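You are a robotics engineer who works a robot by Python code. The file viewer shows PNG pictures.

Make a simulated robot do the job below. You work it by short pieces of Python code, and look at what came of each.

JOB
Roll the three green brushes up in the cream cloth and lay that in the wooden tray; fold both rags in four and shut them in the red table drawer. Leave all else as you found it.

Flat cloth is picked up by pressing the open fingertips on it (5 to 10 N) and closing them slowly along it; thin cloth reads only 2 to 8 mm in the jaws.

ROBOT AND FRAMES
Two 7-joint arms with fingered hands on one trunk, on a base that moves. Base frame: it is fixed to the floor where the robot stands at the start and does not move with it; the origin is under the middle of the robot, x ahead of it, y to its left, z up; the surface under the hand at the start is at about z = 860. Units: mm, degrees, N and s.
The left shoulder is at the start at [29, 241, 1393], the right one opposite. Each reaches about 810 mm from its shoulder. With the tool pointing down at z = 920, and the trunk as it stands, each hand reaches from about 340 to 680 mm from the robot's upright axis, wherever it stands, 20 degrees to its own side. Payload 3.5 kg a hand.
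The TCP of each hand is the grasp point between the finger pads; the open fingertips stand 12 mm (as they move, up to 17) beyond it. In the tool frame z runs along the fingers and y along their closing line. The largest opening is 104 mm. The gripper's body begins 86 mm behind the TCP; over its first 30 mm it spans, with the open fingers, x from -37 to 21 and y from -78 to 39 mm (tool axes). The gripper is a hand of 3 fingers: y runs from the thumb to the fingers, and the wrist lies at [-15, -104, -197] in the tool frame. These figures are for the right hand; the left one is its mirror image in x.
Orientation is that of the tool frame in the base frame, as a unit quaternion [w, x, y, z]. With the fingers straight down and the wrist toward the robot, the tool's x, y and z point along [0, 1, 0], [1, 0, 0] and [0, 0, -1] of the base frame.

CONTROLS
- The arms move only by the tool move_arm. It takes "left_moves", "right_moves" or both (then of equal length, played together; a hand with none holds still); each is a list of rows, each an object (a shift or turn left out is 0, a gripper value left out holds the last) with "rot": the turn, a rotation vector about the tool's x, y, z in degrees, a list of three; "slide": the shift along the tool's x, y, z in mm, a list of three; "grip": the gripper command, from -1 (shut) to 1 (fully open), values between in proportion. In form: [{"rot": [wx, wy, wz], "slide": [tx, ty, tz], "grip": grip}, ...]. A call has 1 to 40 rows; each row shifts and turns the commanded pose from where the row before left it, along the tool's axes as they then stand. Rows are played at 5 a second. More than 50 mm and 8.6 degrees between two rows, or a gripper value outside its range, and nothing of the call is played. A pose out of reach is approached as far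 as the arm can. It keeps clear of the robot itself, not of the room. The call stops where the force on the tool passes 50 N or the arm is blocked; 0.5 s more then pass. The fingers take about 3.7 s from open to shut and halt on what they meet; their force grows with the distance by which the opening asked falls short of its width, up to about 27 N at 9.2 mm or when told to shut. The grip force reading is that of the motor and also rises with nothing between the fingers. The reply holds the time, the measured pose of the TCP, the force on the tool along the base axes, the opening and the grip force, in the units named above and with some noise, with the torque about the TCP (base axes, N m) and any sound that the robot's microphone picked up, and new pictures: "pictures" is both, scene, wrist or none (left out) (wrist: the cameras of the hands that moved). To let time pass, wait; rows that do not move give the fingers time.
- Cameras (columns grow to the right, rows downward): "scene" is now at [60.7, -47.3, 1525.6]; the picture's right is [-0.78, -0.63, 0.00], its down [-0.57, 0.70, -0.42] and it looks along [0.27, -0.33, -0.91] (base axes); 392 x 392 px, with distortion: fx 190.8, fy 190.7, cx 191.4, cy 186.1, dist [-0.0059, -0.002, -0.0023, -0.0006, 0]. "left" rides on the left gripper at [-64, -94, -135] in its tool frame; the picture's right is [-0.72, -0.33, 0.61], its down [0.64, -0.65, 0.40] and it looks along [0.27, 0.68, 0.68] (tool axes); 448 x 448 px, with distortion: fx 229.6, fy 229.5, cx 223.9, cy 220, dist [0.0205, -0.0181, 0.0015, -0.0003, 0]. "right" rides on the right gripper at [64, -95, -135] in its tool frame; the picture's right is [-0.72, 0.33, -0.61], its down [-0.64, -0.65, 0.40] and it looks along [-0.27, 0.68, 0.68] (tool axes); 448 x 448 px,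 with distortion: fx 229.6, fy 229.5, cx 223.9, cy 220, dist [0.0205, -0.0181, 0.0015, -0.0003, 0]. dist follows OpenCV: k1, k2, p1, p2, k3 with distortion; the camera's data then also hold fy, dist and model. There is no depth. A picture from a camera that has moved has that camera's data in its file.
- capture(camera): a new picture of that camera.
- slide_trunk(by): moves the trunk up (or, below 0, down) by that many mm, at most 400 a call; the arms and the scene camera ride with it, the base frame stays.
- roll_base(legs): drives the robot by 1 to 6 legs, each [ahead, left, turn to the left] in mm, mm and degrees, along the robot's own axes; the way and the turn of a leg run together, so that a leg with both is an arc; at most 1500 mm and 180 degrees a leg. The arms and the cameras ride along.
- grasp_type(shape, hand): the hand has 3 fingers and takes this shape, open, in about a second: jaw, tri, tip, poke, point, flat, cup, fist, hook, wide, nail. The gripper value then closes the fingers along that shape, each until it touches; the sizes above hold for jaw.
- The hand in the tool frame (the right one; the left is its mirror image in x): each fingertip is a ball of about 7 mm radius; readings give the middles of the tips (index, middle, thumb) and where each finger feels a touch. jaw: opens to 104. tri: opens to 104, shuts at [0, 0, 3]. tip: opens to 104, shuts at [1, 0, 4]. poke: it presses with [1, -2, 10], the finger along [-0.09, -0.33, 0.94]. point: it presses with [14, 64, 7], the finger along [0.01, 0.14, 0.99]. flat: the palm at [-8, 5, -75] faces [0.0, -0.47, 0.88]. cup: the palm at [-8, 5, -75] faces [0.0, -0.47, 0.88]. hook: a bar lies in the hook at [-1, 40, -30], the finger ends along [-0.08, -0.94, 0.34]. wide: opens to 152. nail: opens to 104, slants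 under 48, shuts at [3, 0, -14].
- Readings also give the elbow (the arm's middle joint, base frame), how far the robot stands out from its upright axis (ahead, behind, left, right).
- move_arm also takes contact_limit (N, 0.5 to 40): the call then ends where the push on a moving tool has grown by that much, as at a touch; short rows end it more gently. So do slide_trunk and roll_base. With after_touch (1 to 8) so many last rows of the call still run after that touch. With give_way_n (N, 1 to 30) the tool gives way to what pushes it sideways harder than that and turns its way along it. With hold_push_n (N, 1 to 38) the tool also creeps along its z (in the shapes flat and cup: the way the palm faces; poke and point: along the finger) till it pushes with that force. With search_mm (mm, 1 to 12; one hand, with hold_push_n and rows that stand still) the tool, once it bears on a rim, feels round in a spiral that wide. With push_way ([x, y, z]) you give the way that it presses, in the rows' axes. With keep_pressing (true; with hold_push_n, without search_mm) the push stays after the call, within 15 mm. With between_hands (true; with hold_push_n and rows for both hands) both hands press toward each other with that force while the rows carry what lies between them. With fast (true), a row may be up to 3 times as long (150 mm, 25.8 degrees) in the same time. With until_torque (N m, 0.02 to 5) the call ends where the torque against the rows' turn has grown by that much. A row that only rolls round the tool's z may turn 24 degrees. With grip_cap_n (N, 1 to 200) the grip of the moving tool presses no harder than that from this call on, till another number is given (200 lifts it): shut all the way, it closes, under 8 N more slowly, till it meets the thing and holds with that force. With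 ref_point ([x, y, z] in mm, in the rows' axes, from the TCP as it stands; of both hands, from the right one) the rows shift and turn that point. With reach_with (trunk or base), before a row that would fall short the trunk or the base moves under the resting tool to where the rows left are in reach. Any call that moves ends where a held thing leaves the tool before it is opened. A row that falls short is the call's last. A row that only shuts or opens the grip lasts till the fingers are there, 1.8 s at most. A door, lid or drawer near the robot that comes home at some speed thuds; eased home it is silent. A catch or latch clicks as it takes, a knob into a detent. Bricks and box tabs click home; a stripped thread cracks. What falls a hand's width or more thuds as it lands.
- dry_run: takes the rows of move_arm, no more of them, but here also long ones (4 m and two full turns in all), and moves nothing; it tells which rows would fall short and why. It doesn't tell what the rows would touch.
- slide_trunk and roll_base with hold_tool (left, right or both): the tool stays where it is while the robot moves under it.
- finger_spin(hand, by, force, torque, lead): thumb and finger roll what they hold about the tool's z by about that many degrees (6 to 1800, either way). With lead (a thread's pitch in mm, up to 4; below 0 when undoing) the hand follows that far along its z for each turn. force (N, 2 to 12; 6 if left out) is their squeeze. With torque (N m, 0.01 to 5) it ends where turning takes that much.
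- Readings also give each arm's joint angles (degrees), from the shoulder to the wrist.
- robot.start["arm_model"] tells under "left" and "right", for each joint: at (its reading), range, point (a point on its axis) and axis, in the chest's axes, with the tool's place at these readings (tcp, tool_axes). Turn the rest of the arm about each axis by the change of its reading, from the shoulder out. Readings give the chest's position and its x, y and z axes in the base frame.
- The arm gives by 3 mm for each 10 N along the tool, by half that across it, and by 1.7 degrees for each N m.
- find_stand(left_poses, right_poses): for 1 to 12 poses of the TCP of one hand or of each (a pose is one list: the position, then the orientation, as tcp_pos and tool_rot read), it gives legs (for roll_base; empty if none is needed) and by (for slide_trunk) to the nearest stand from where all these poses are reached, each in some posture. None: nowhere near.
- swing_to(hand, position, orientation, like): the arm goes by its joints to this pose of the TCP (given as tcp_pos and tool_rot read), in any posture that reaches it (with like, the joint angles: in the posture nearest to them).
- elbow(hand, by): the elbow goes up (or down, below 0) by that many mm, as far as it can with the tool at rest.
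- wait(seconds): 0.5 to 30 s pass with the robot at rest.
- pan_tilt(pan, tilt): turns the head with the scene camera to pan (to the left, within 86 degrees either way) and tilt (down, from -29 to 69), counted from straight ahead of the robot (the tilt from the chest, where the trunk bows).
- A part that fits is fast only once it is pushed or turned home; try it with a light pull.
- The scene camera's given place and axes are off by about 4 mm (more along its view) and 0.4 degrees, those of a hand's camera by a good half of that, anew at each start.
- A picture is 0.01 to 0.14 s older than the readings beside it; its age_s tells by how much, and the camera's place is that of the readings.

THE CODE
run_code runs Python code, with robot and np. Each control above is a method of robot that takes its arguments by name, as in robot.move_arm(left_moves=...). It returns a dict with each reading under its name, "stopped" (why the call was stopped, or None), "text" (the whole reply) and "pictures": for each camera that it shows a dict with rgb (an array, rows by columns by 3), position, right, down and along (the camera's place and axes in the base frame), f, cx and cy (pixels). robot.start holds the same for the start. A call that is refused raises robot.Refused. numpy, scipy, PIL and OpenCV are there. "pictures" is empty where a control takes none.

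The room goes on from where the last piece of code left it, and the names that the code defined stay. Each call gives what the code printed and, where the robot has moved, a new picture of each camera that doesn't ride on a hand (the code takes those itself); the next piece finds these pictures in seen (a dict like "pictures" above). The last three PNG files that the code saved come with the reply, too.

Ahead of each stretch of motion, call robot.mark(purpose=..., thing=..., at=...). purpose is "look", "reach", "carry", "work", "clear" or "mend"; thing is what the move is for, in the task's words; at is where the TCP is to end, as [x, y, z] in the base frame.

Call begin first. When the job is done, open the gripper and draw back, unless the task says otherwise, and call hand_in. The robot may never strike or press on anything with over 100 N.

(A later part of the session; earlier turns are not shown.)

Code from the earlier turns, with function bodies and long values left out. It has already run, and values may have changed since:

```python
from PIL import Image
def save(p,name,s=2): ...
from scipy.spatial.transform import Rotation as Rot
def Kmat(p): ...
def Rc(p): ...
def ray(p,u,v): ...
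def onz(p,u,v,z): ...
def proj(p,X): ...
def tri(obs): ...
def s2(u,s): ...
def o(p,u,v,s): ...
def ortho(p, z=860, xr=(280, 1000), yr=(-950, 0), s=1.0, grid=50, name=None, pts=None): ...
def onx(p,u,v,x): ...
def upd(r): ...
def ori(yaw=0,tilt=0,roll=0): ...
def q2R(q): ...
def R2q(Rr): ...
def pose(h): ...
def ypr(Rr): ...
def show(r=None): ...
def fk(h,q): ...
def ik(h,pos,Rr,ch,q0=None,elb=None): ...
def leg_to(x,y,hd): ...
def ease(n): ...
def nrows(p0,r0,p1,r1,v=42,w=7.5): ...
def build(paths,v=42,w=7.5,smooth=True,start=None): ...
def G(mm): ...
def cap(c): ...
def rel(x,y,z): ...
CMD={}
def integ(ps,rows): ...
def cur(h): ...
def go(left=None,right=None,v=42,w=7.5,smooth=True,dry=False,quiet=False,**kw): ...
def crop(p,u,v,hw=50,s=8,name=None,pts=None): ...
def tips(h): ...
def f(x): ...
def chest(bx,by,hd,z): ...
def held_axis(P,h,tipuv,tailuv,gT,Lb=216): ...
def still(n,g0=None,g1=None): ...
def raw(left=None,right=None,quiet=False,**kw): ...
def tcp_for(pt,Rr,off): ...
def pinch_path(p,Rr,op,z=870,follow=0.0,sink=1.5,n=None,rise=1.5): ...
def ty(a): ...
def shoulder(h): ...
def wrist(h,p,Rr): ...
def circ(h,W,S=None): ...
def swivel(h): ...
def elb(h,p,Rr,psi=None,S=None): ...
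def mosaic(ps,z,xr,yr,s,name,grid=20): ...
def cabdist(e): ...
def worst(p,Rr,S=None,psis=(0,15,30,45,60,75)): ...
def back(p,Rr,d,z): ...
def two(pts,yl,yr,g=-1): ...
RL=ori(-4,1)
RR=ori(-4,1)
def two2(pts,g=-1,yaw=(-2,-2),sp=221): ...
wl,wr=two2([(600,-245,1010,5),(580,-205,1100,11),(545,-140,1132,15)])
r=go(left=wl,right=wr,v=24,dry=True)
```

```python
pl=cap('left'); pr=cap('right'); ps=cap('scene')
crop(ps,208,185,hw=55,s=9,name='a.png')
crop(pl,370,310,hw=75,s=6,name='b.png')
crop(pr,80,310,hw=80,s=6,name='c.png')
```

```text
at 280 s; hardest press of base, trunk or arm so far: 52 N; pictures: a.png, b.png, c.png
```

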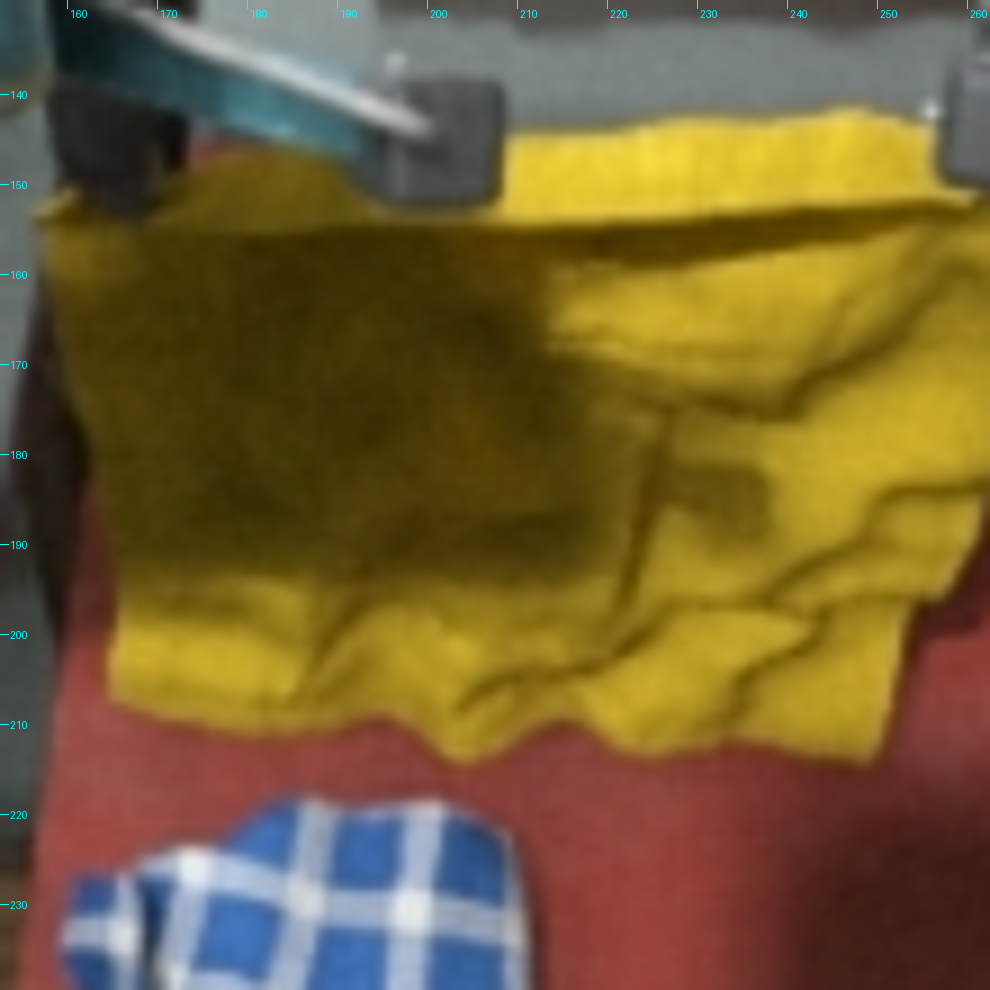

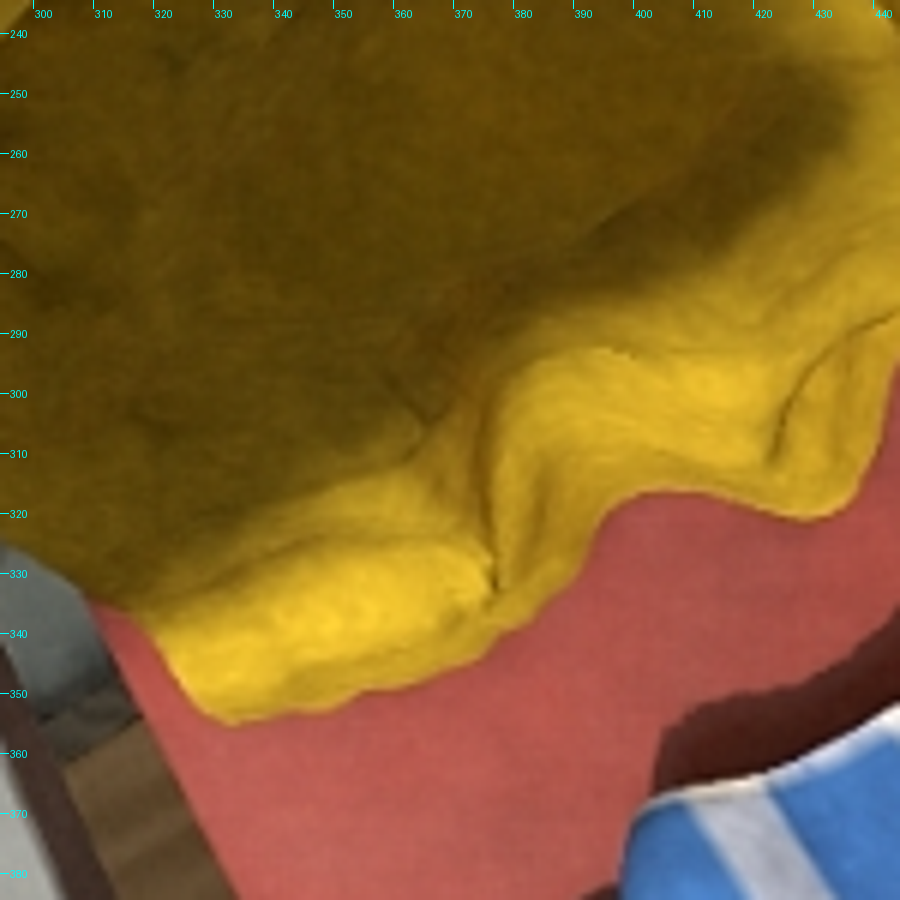

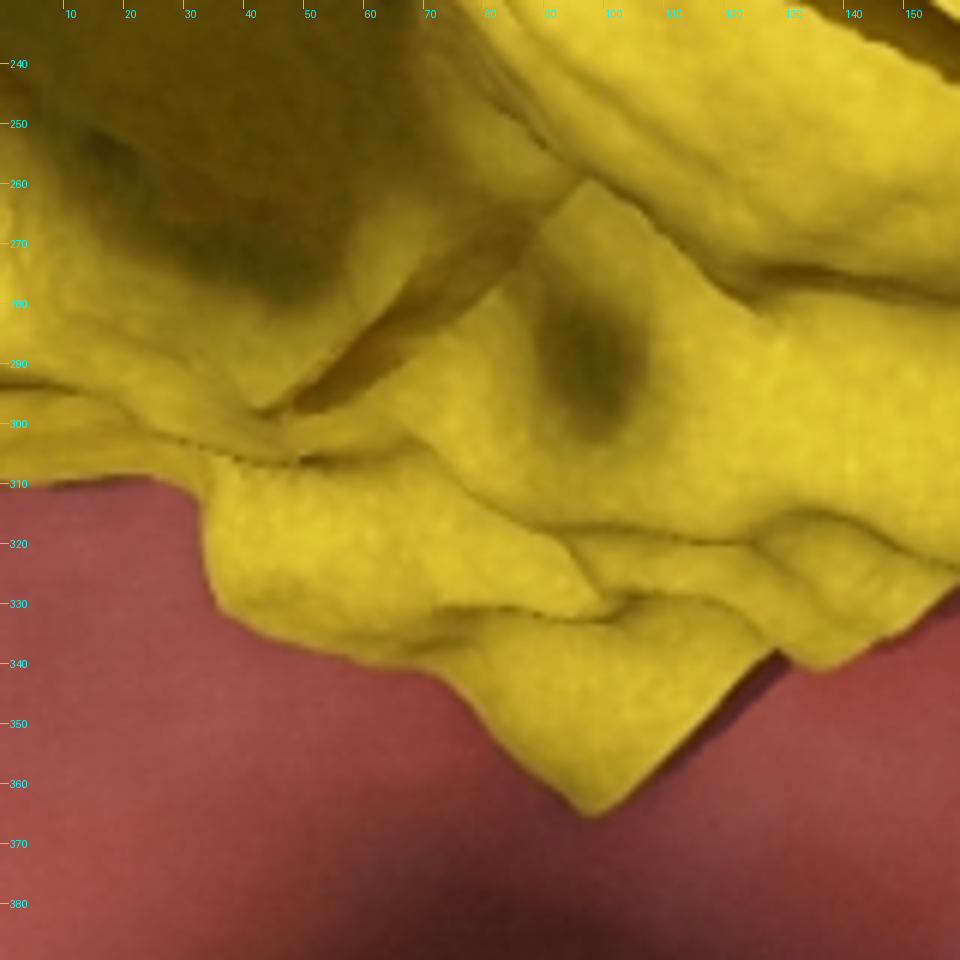

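```python
print(tri([(ps,165,207),(pl,332,355)]), tri([(ps,249.5,214),(pr,98,365)]), tri([(ps,204,214),(pl,431,321)]))
print(tri([(ps,256.5,196),(pr,137,341)]))
```

```text
(array([ 560. , -109.8,  894.8]), [1.1, 1.1]) (array([ 543.8, -380.6,  878.2]), [0.6, 0.6]) (array([ 538.9, -231.7,  886.2]), [1.9, 1.9])
(array([ 555.3, -387.6,  956. ]), [0.9, 0.9])
at 280 s; hardest press of base, trunk or arm so far: 52 N; pictures: none, as the robot has not moved
```

```python
wl,wr=two2([(528,-140,1122,15),(552,-140,1098,15),(630,-140,1022,14),(706,-140,948,13)])
r=go(left=wl,right=wr,v=18,dry=True)
if 'every row' in r['text']:
    robot.mark(purpose='work',thing='yellow rag',at=[706,-361,948])
    go(left=wl,right=wr,v=18)
    ps=cap('scene'); pl=cap('left'); pr=cap('right')
    ortho(ps,z=862,xr=(460,800),yr=(-460,-60),s=2.5,grid=20,name='a.png')
    mosaic([pl,pr],862,(500,760),(-440,-60),2.5,'b.png')
```

```text
18 rows; every row is in reach
left fingertips at the last pose, as now bent (base frame): [[715.0, -145.0, 947.0], [713.0, -129.0, 948.0], [704.0, -139.0, 947.0]]
right fingertips at the last pose, as now bent (base frame): [[717.0, -355.0, 948.0], [714.0, -373.0, 948.0], [704.0, -362.0, 948.0]]
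t 284.5 stopped None base [65.7, -190.3, 0.0] chest [99.9, -192.2, 1242.9] out [680.0, 240.0, 370.0, 420.0]
  left [707.2, -139.2, 949.2] [-2.1 13.   0.6] F [0.0, -0.9, 0.8] open 1.3 gf 27.2 elb [401.0, 107.0, 1143.0] q [75.8, 16.7, -83.2, 77.6, 24.7, -64.4, 70.6]
  right [706.4, -360.4, 949.1] [-1.8 13.5  0. ] F [-0.3, 0.8, 0.1] open 1.5 gf 26.7 elb [341.0, -540.0, 1065.0] q [53.4, 24.7, -48.2, 87.0, 14.2, -68.0, 46.8]
  >> ['hardest press of base, trunk or arm so far: 52 N', 'stops so far: 2']
at 284 s; hardest press of base, trunk or arm so far: 52 N; pictures: scene, a.png, b.png
```

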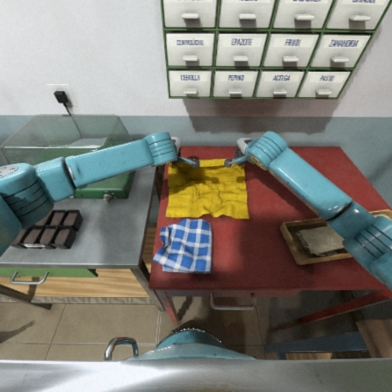

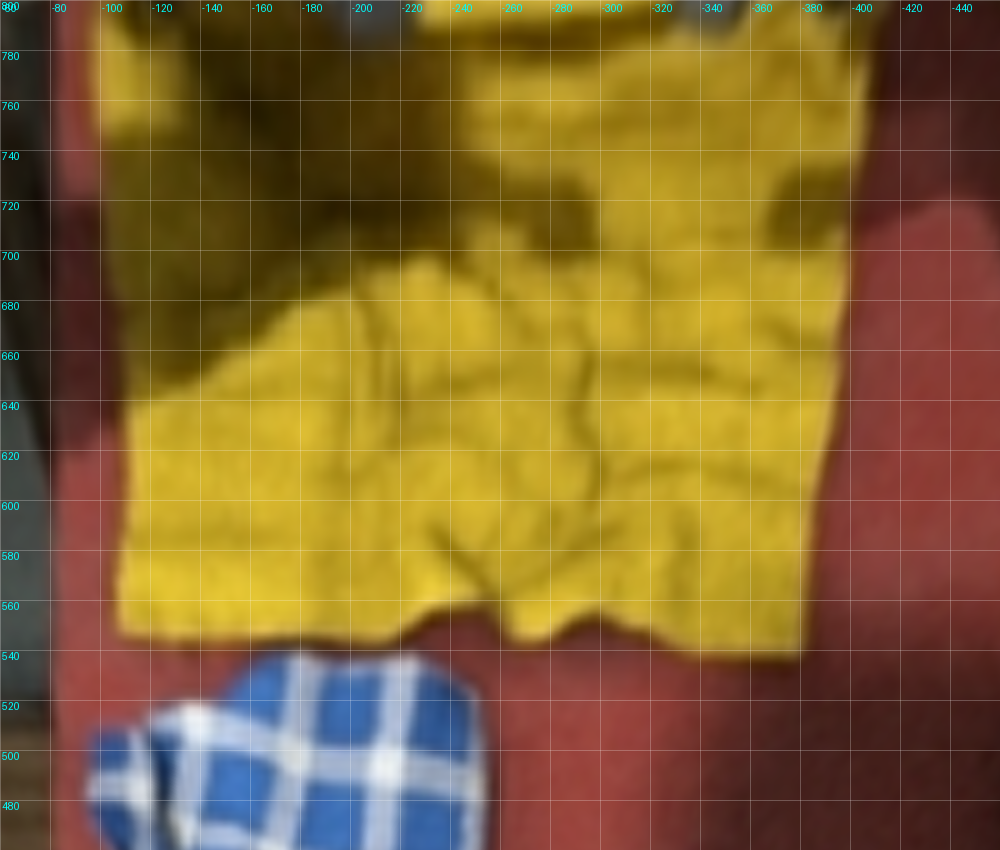

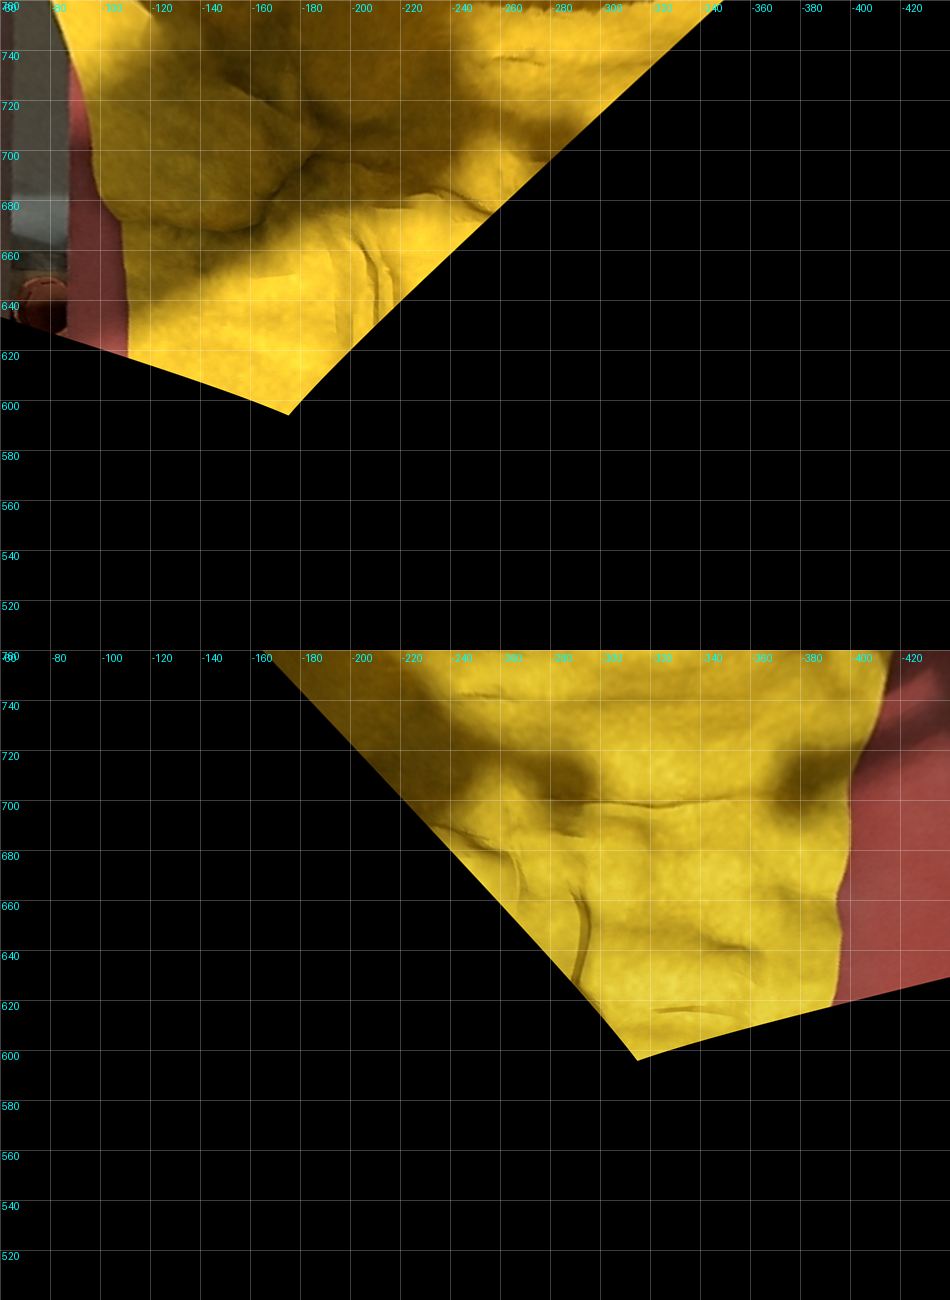

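```python
wl=[([660,-139,954],ori(-2,9),-1),([608,-138,932],ori(-2,4),-1),([572,-137,882],ori(-2,0),-1)]
wr=[([656,-360,954],ori(-2,9),-1),([602,-359,932],ori(-2,4),-1),([564,-358,882],ori(-2,0),-1)]
r=go(left=wl,right=wr,v=18,dry=True)
print([worst(np.array(w[0],float),w[1]) for w in wr])
if 'every row' in r['text']:
    robot.mark(purpose='work',thing='yellow rag',at=[564,-358,882])
    go(left=wl,right=wr,v=18)
    ps=cap('scene'); pl=cap('left'); pr=cap('right')
    ortho(ps,z=864,xr=(460,760),yr=(-460,-60),s=2.5,grid=20,name='a.png')
    mosaic([pl,pr],864,(500,720),(-440,-60),2.5,'b.png')
```

```text
12 rows; every row is in reach
left fingertips at the last pose, as now bent (base frame): [[579.0, -143.0, 877.0], [578.0, -127.0, 879.0], [569.0, -137.0, 880.0]]
right fingertips at the last pose, as now bent (base frame): [[574.0, -352.0, 879.0], [571.0, -370.0, 880.0], [561.0, -360.0, 882.0]]
[260, 238, 220]
t 287.2 stopped None base [65.7, -190.4, 0.0] chest [99.9, -192.3, 1243.1] out [560.0, 240.0, 400.0, 460.0]
  left [572.1, -137.4, 881.2] [-1.9  0.1 -0.4] F [-0.4, -1.0, 0.3] open 1.3 gf 27.3 elb [374.0, 145.0, 1107.0] q [67.5, 24.1, -86.1, 99.7, 27.1, -77.3, 79.1]
  right [563.8, -357.5, 882.7] [-2.3  0.  -0.2] F [0.5, 0.9, 0.3] open 1.5 gf 27.3 elb [281.0, -578.0, 1030.0] q [39.3, 32.8, -49.8, 109.7, 17.1, -82.9, 54.3]
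  >> ['hardest press of base, trunk or arm so far: 52 N', 'stops so far: 2']
at 287 s; hardest press of base, trunk or arm so far: 52 N; pictures: scene, a.png, b.png
```

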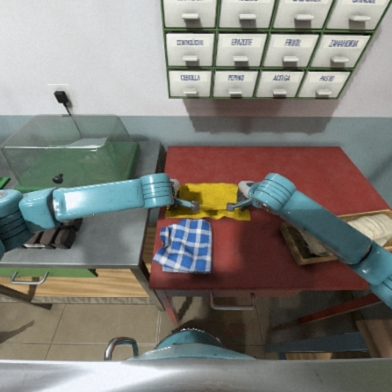

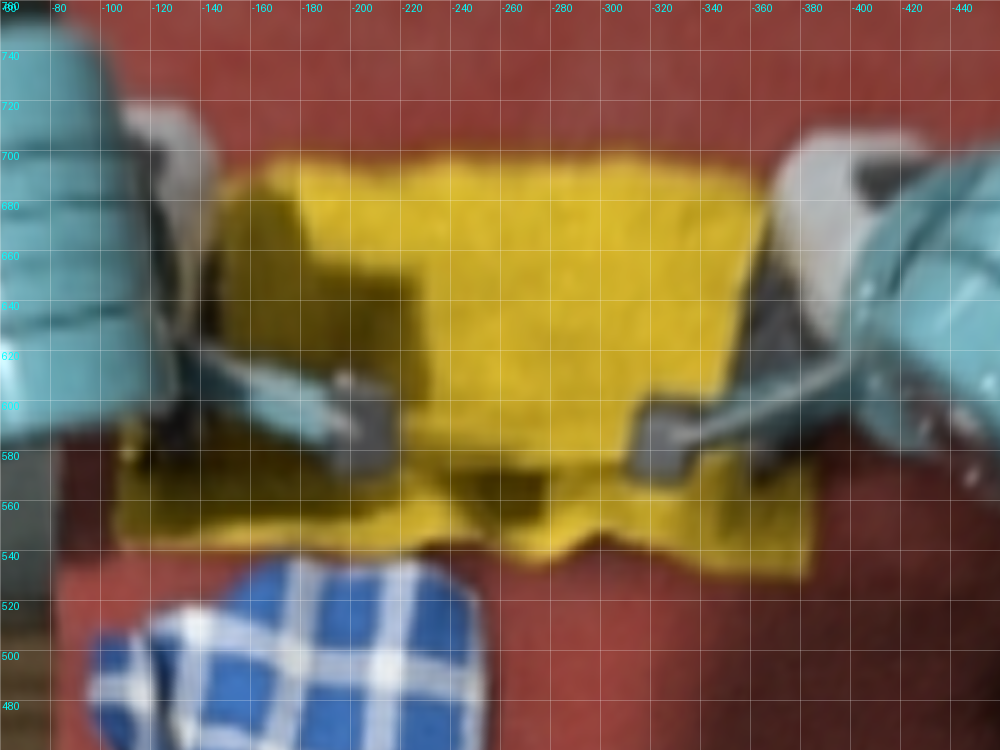

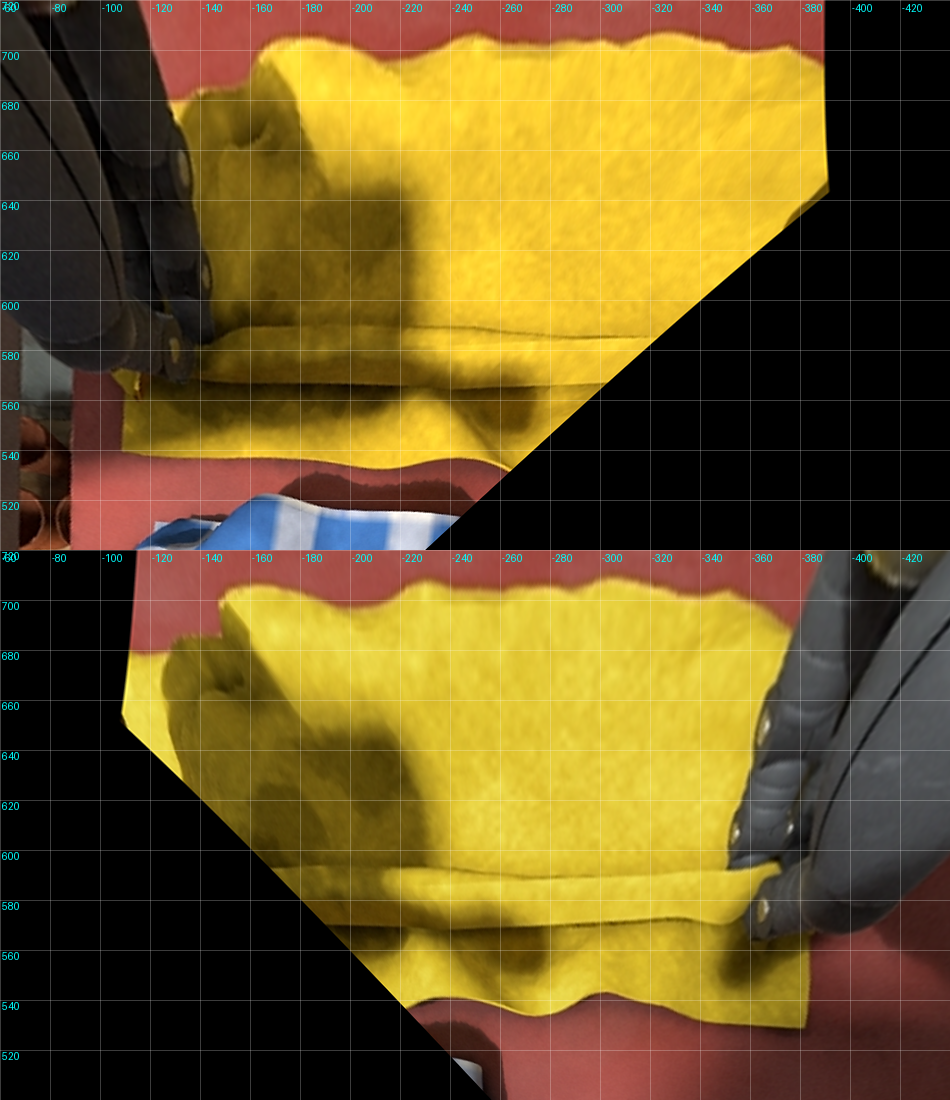

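```python
wl=[([569,-137,893],ori(-2,-3),-1,2),([565,-137,897],ori(-2,-5),G(14),3),([556,-136,906],ori(-2,-5),G(40),4),([556,-105,960],ori(-8,0),G(50),3)]
wr=[([561,-358,893],ori(-2,-3),-1,2),([557,-358,897],ori(-2,-5),G(14),3),([548,-358,904],ori(-2,-5),G(40),4),([562,-345,955],ori(8,0),G(54),3)]
r=go(left=wl,right=wr,smooth=False,dry=True)
if 'every row' in r['text']:
    robot.mark(purpose='clear',thing='yellow rag',at=[562,-345,955])
    go(left=wl,right=wr,smooth=False)
    ps=cap('scene'); pl=cap('left'); pr=cap('right')
    ortho(ps,z=864,xr=(460,760),yr=(-460,-60),s=2.5,grid=20,name='a.png')
    mosaic([pl,pr],864,(500,720),(-440,-60),2.5,'b.png')
```

```text
12 rows; every row is in reach
left fingertips at the last pose, as now bent (base frame): [[563.0, -111.0, 956.0], [563.0, -95.0, 958.0], [553.0, -104.0, 959.0]]
right fingertips at the last pose, as now bent (base frame): [[571.0, -338.0, 951.0], [571.0, -356.0, 952.0], [560.0, -348.0, 954.0]]
t 290.3 stopped None base [65.7, -190.3, 0.0] chest [100.0, -192.3, 1242.9] out [570.0, 240.0, 450.0, 470.0]
  left [556.3, -104.2, 959.9] [-8.2  0.2  0.2] F [-0.4, 0.2, -0.4] open 47.9 gf 0.1 elb [371.0, 192.0, 1148.0] q [74.5, 33.8, -81.7, 113.7, 37.4, -81.1, 71.6]
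  right [562.7, -345.2, 954.7] [ 8.  -0.1  0.3] F [-0.2, -0.1, 0.0] open 51.9 gf 0.0 elb [305.0, -587.0, 1058.0] q [46.9, 34.7, -47.0, 115.5, 29.6, -87.6, 45.6]
  >> ['hardest press of base, trunk or arm so far: 52 N', 'stops so far: 2']
at 290 s; hardest press of base, trunk or arm so far: 52 N; pictures: scene, a.png, b.png
```

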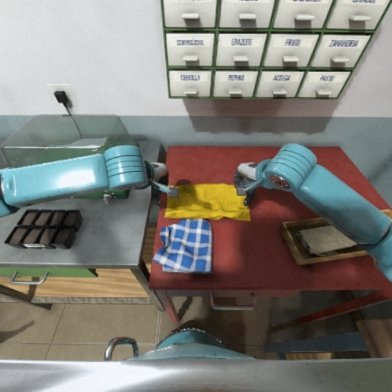

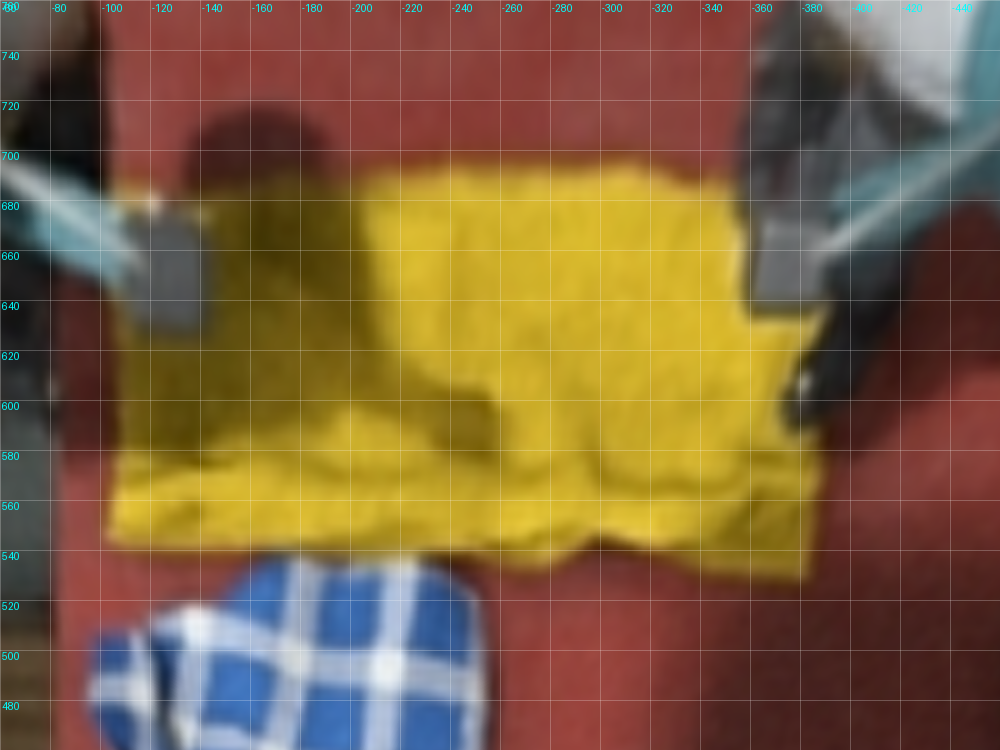

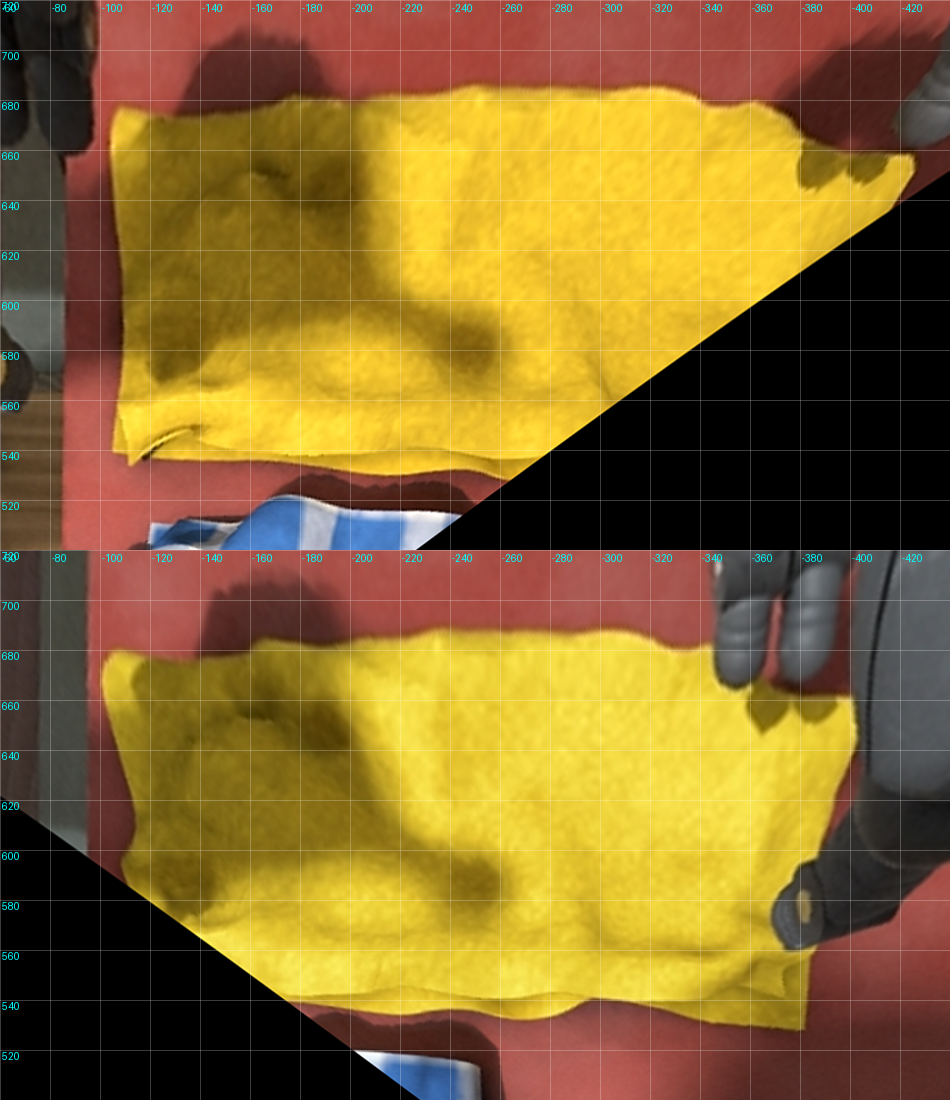

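```python
for yaw in (90,80,70):
    def Rt(t,yaw=yaw): return Rot.from_euler('x',t,degrees=True)*ori(yaw,0)
    wr=[([590,-235,945],ori(45,0),G(56)),([607,-129,888],Rt(0),G(56)),([607,-145,870],Rt(0),G(56)),([607,-200,958],Rt(12),-1),([606,-245,968],Rt(20),-1),([604,-290,945],Rt(30),-1),([602,-338,906],Rt(48),-1),([600,-430,912],Rt(40),G(30))]
    print(yaw,ypr(Rt(48)),[worst(np.array(w[0],float),w[1]) for w in wr])
    print([ (wrist('right',w[0],w[1]).round(), elb('right',w[0],w[1])) for w in wr[-2:]])
    try: r=go(right=wr,dry=True,v=48,w=8.4)
    except Exception as e: print(e)
print(swivel('right'))
```

```text
90 [90. 48.  0.] [305, 442, 433, 352, 310, 282, 344, 317]
[(array([ 617., -554.,  961.]), (array([ 374., -501., 1092.]), 584)), (array([ 615., -636.,  996.]), (array([ 376., -538., 1114.]), 589))]
24 rows; right hand would fall short: row 23 (row 23: the arm is stretched; short by 37.0 mm and 3.0 degrees; the last pose is in reach with the trunk moved by -100.0 mm; with reach_with the robot looks for a place from which the rows are in reach)
right fingertips at the last pose, as now bent (base frame): [[594.0, -402.0, 931.0], [611.0, -402.0, 931.0], [600.0, -454.0, 888.0]]
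80 [75.2 47.  10.9] [305, 422, 412, 335, 291, 261, 283, 260]
[(array([ 599., -555.,  960.]), (array([ 337., -542., 1060.]), 569)), (array([ 597., -637.,  995.]), (array([ 338., -572., 1084.]), 574))]
23 rows; every row is in reach
right fingertips at the last pose, as now bent (base frame): [[600.0, -401.0, 931.0], [617.0, -403.0, 929.0], [594.0, -454.0, 888.0]]
70 [61.5 44.3 20.8] [305, 409, 397, 322, 277, 243, 251, 223]
[(array([ 581., -553.,  961.]), (array([ 313., -561., 1046.]), 552)), (array([ 579., -635.,  997.]), (array([ 310., -592., 1067.]), 558))]
21 rows; every row is in reach
right fingertips at the last pose, as now bent (base frame): [[606.0, -402.0, 931.0], [622.0, -406.0, 927.0], [588.0, -453.0, 889.0]]
52.904656437023384
at 290 s; hardest press of base, trunk or arm so far: 52 N; pictures: scene
```

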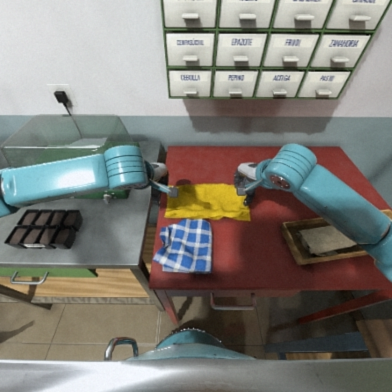

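```python
def Rt(t,yaw=82): return Rot.from_euler('x',t,degrees=True)*ori(yaw,0)
wr=[([590,-245,948],ori(48,0),G(55)),([606,-129,892],Rt(0),G(54))]
wl=[([500,-45,985],ori(-15,2),G(54)),([440,-15,990],ori(-22,4),G(58))]
r=go(left=wl,right=wr,dry=True)
if 'every row' in r['text']:
    robot.mark(purpose='reach',thing='yellow rag, left end',at=[606,-129,872])
    go(left=wl,right=wr)
    ps=cap('scene'); pr=cap('right'); pl=cap('left')
    print(tips('right').round())
    ortho(pr,z=864,xr=(500,720),yr=(-280,-40),s=4,grid=20,name='a.png',pts=tips('right'))
    save(pl,'b.png',2)
```

```text
11 rows; left hand would fall short: row 10, 11 (row 10: joint 4 at its end (1 is at the shoulder); short by 4.0 mm and 0.0 degrees; the last pose is in reach with the trunk moved by 50.0 mm; with reach_with the robot looks for a place from which the rows are in reach)
left fingertips at the last pose, as now bent (base frame): [[467.0, -33.0, 989.0], [474.0, -17.0, 988.0], [411.0, -3.0, 985.0]]
right fingertips at the last pose, as now bent (base frame): [[604.0, -95.0, 887.0], [621.0, -97.0, 887.0], [601.0, -163.0, 889.0]]
at 290 s; hardest press of base, trunk or arm so far: 52 N; pictures: scene
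```

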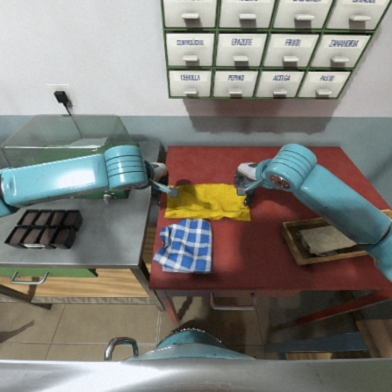

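```python
wl=[([505,-45,968],ori(-20,1),G(54)),([458,-20,962],ori(-35,0),G(58))]
r=go(left=wl,right=wr,dry=True)
if 'every row' in r['text']:
    robot.mark(purpose='reach',thing='yellow rag, left end',at=[606,-129,872])
    go(left=wl,right=wr)
    ps=cap('scene'); pr=cap('right'); pl=cap('left')
    print(tips('right').round())
    ortho(pr,z=864,xr=(500,720),yr=(-280,-40),s=4,grid=20,name='a.png',pts=tips('right'))
    save(pl,'b.png',2)
```

```text
11 rows; every row is in reach
left fingertips at the last pose, as now bent (base frame): [[480.0, -43.0, 959.0], [491.0, -30.0, 958.0], [432.0, -2.0, 959.0]]
right fingertips at the last pose, as now bent (base frame): [[604.0, -95.0, 887.0], [621.0, -97.0, 887.0], [601.0, -163.0, 889.0]]
t 293.1 stopped None base [65.7, -190.4, 0.0] chest [100.0, -192.5, 1242.8] out [600.0, 240.0, 560.0, 300.0]
  left [457.8, -20.9, 962.0] [-34.7  -0.    0. ] F [-0.4, -0.1, -0.2] open 56.4 gf 0.0 elb [268.0, 306.0, 1181.0] q [72.5, 63.9, -83.5, 135.7, 47.5, -58.8, 44.7]
  right [605.5, -129.4, 891.6] [82.1 -0.2 -0.1] F [-0.1, 0.2, 0.3] open 54.0 gf 0.2 elb [385.0, -405.0, 1098.0] q [64.5, -0.7, -57.7, 51.7, 71.2, -64.8, -45.3]
  >> ['hardest press of base, trunk or arm so far: 52 N', 'stops so far: 2']
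[[ 604.  -94.  887.]
 [ 622.  -97.  888.]
 [ 601. -164.  889.]]
at 293 s; hardest press of base, trunk or arm so far: 52 N; pictures: scene, a.png, b.png
```

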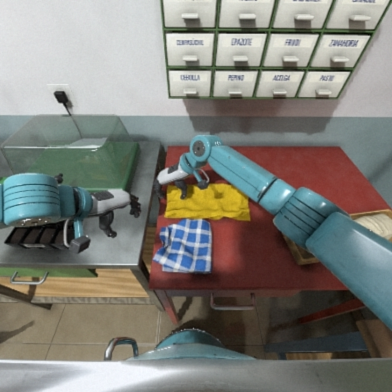

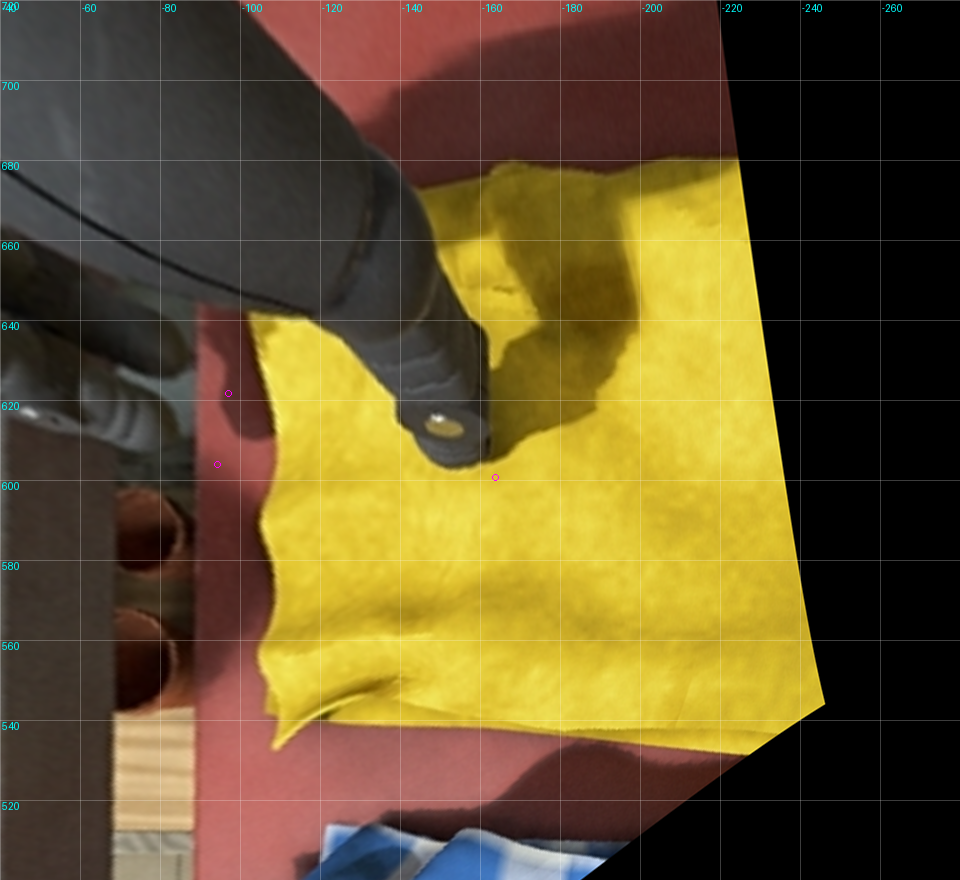

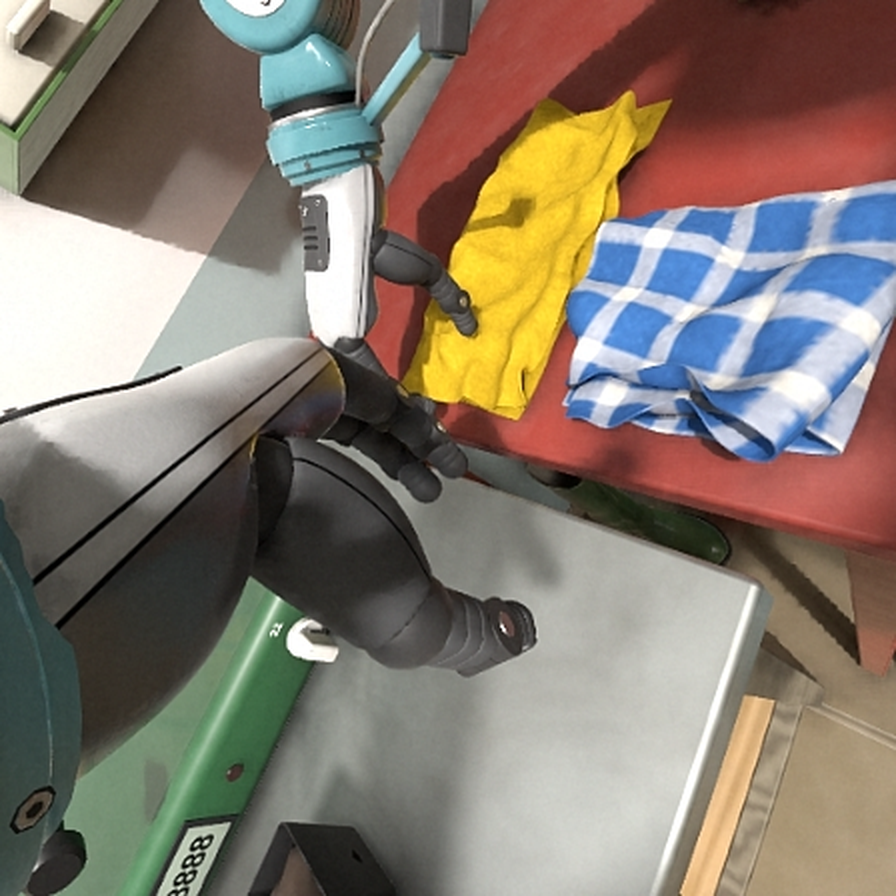

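```python
wr=pinch_path((603,-130),Rt(0),54,z=869.2,follow=-17,sink=1.0,n=11,rise=2)
r=go(right=wr,smooth=False,dry=True)
if 'every row' in r['text']:
    robot.mark(purpose='reach',thing='yellow rag, left end',at=[601,-147,870])
    go(right=wr,smooth=False)
    robot.mark(purpose='work',thing='yellow rag',at=[603,-178,928])
    go(right=[([603,-178,928],Rt(7),-1)],v=18)
    ps=cap('scene'); pr=cap('right'); pl=cap('left')
    save(pr,'a.png',2); crop(pl,250,140,hw=110,s=4,name='b.png')
    crop(ps,205,205,hw=60,s=8,name='c.png')
```

```text
18 rows; every row is in reach
right fingertips at the last pose, as now bent (base frame): [[600.0, -112.0, 866.0], [616.0, -114.0, 866.0], [596.0, -181.0, 867.0]]
t 297.2 stopped None base [65.7, -190.3, 0.0] chest [99.8, -192.2, 1242.8] out [590.0, 240.0, 560.0, 310.0]
  left [457.8, -20.6, 962.3] [-34.7  -0.    0. ] F [-0.2, 0.0, -0.3] open 56.4 gf 0.1 elb [268.0, 306.0, 1181.0] q [72.5, 63.9, -83.4, 135.7, 47.5, -58.9, 44.8]
  right [601.2, -145.4, 872.1] [82.   0.3  0. ] F [-0.2, 1.4, 3.5] open 5.9 gf 27.3 elb [378.0, -420.0, 1084.0] q [61.5, 2.1, -57.1, 54.1, 71.2, -63.7, -46.9]
  >> ['hardest press of base, trunk or arm so far: 52 N', 'stops so far: 2']
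t 298.8 stopped None base [65.7, -190.3, 0.0] chest [100.0, -192.2, 1243.1] out [590.0, 240.0, 560.0, 350.0]
  left [458.0, -20.6, 962.1] [-34.6  -0.    0. ] F [-0.2, 0.1, -0.5] open 56.4 gf 0.1 elb [268.0, 306.0, 1182.1] q [72.4, 63.9, -83.4, 135.7, 47.5, -58.8, 44.8]
  right [602.9, -177.1, 928.2] [81.8  7.   1.1] F [0.1, 0.2, -0.8] open 0.0 gf 26.4 elb [377.0, -470.0, 1086.0] q [61.4, 11.3, -52.8, 66.5, 78.2, -66.9, -45.4]
  >> ['hardest press of base, trunk or arm so far: 52 N', 'stops so far: 2']
at 299 s; hardest press of base, trunk or arm so far: 52 N; pictures: scene, a.png, b.png, c.png
```

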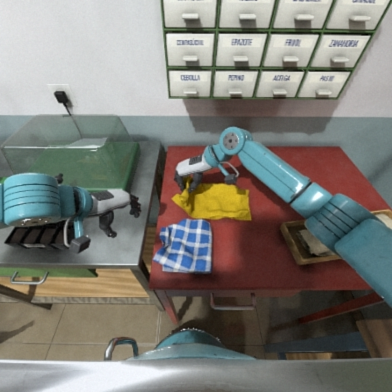

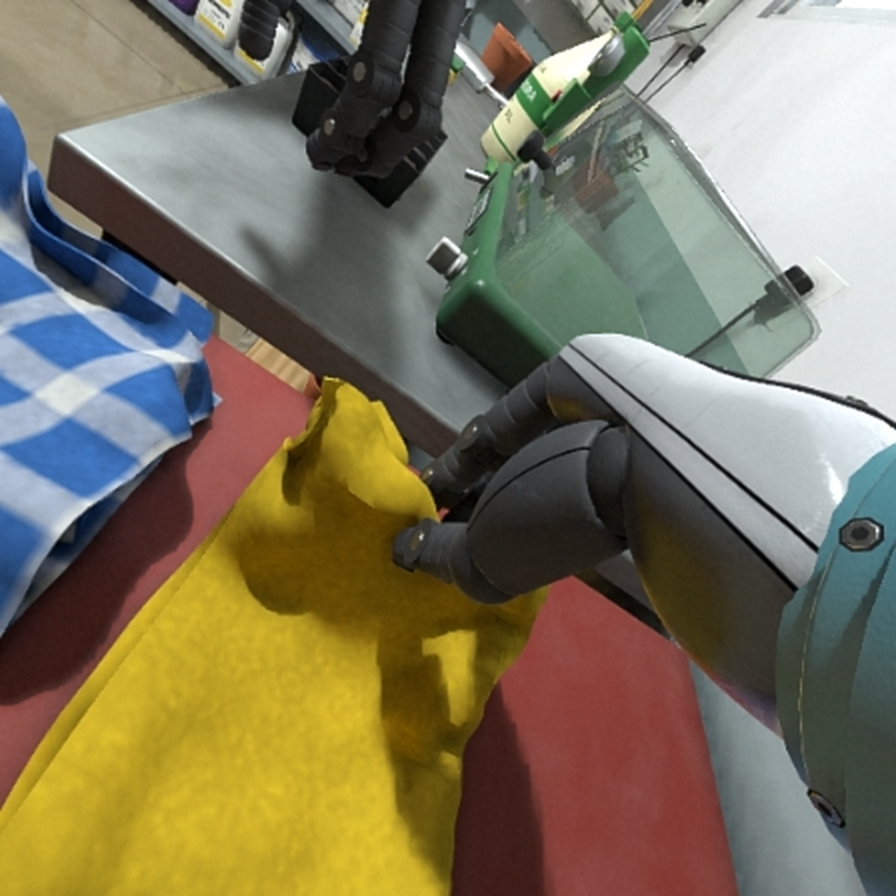

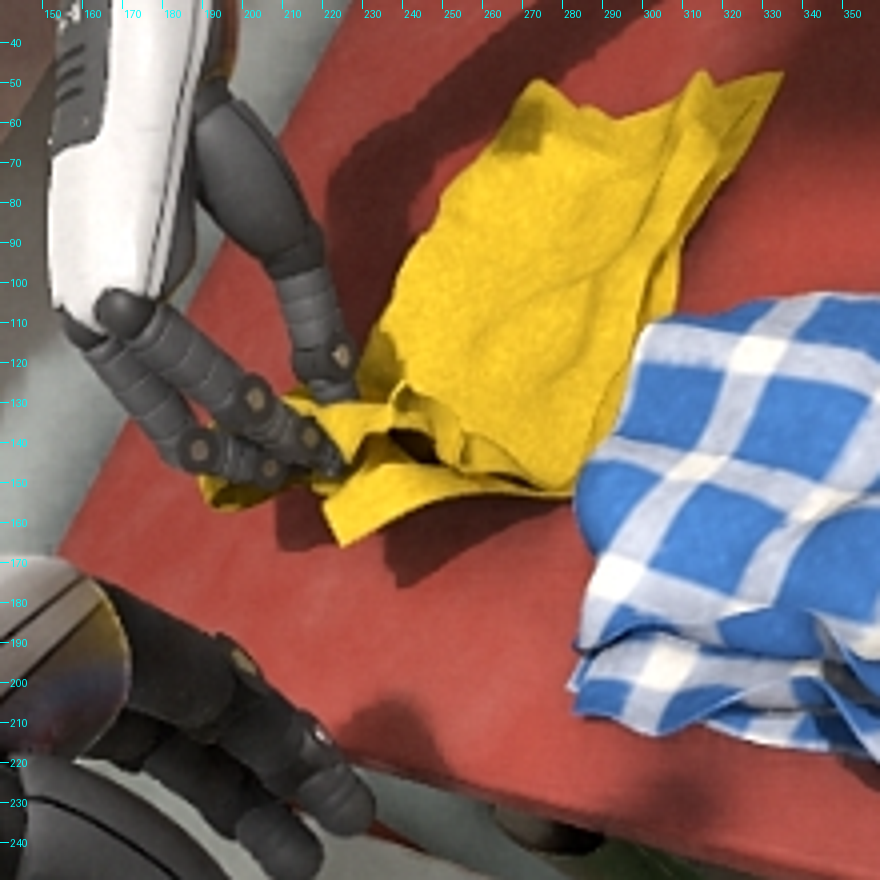

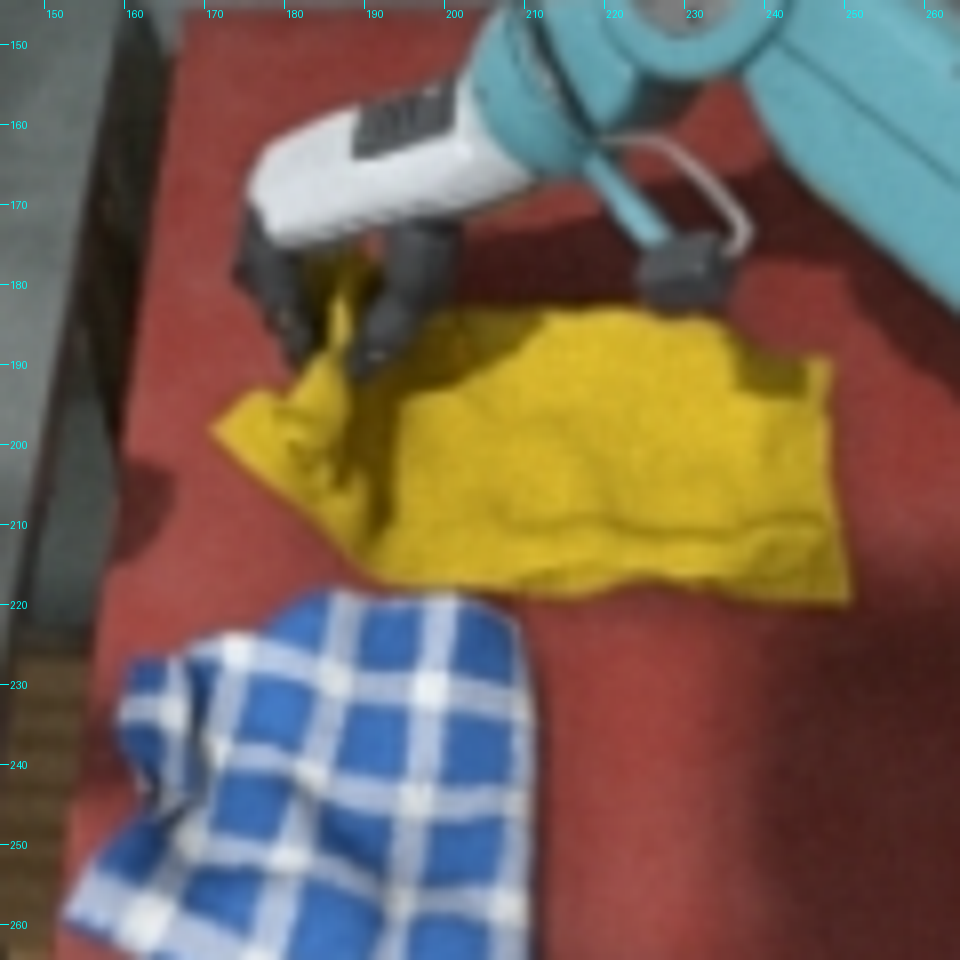

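```python
wr=[([604,-208,957],Rt(13),-1),([604,-250,967],Rt(22),-1),([603,-295,948],Rt(31),-1),([602,-322,928],Rt(40),-1),([601,-336,906],Rt(49),-1)]
r=go(right=wr,v=17,w=6,dry=True)
if 'every row' in r['text']:
    robot.mark(purpose='work',thing='yellow rag',at=[601,-336,906])
    go(right=wr,v=17,w=6)
    ps=cap('scene'); pr=cap('right'); pl=cap('left')
    save(pr,'a.png',2); crop(pl,290,100,hw=80,s=6,name='b.png')
    ortho(ps,z=864,xr=(460,760),yr=(-460,-160),s=3,grid=20,name='c.png')
```

```text
13 rows; every row is in reach
right fingertips at the last pose, as now bent (base frame): [[595.0, -330.0, 907.0], [614.0, -332.0, 906.0], [599.0, -341.0, 896.0]]
t 301.9 stopped None base [65.7, -190.3, 0.0] chest [100.0, -192.0, 1243.1] out [590.0, 240.0, 560.0, 400.0]
  left [458.1, -20.6, 962.1] [-34.7  -0.    0. ] F [-0.2, 0.2, -0.6] open 56.4 gf 0.1 elb [268.0, 306.0, 1182.1] q [72.4, 63.9, -83.4, 135.7, 47.5, -58.8, 44.8]
  right [601.6, -336.0, 905.6] [77.8 48.3  9.1] F [0.7, 1.1, 0.4] open 0.0 gf 27.1 elb [344.0, -518.0, 1056.0] q [51.0, 18.5, -23.2, 31.3, 116.3, -88.8, -99.9]
  >> ['hardest press of base, trunk or arm so far: 52 N', 'stops so far: 2']
at 302 s; hardest press of base, trunk or arm so far: 52 N; pictures: scene, a.png, b.png, c.png
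```

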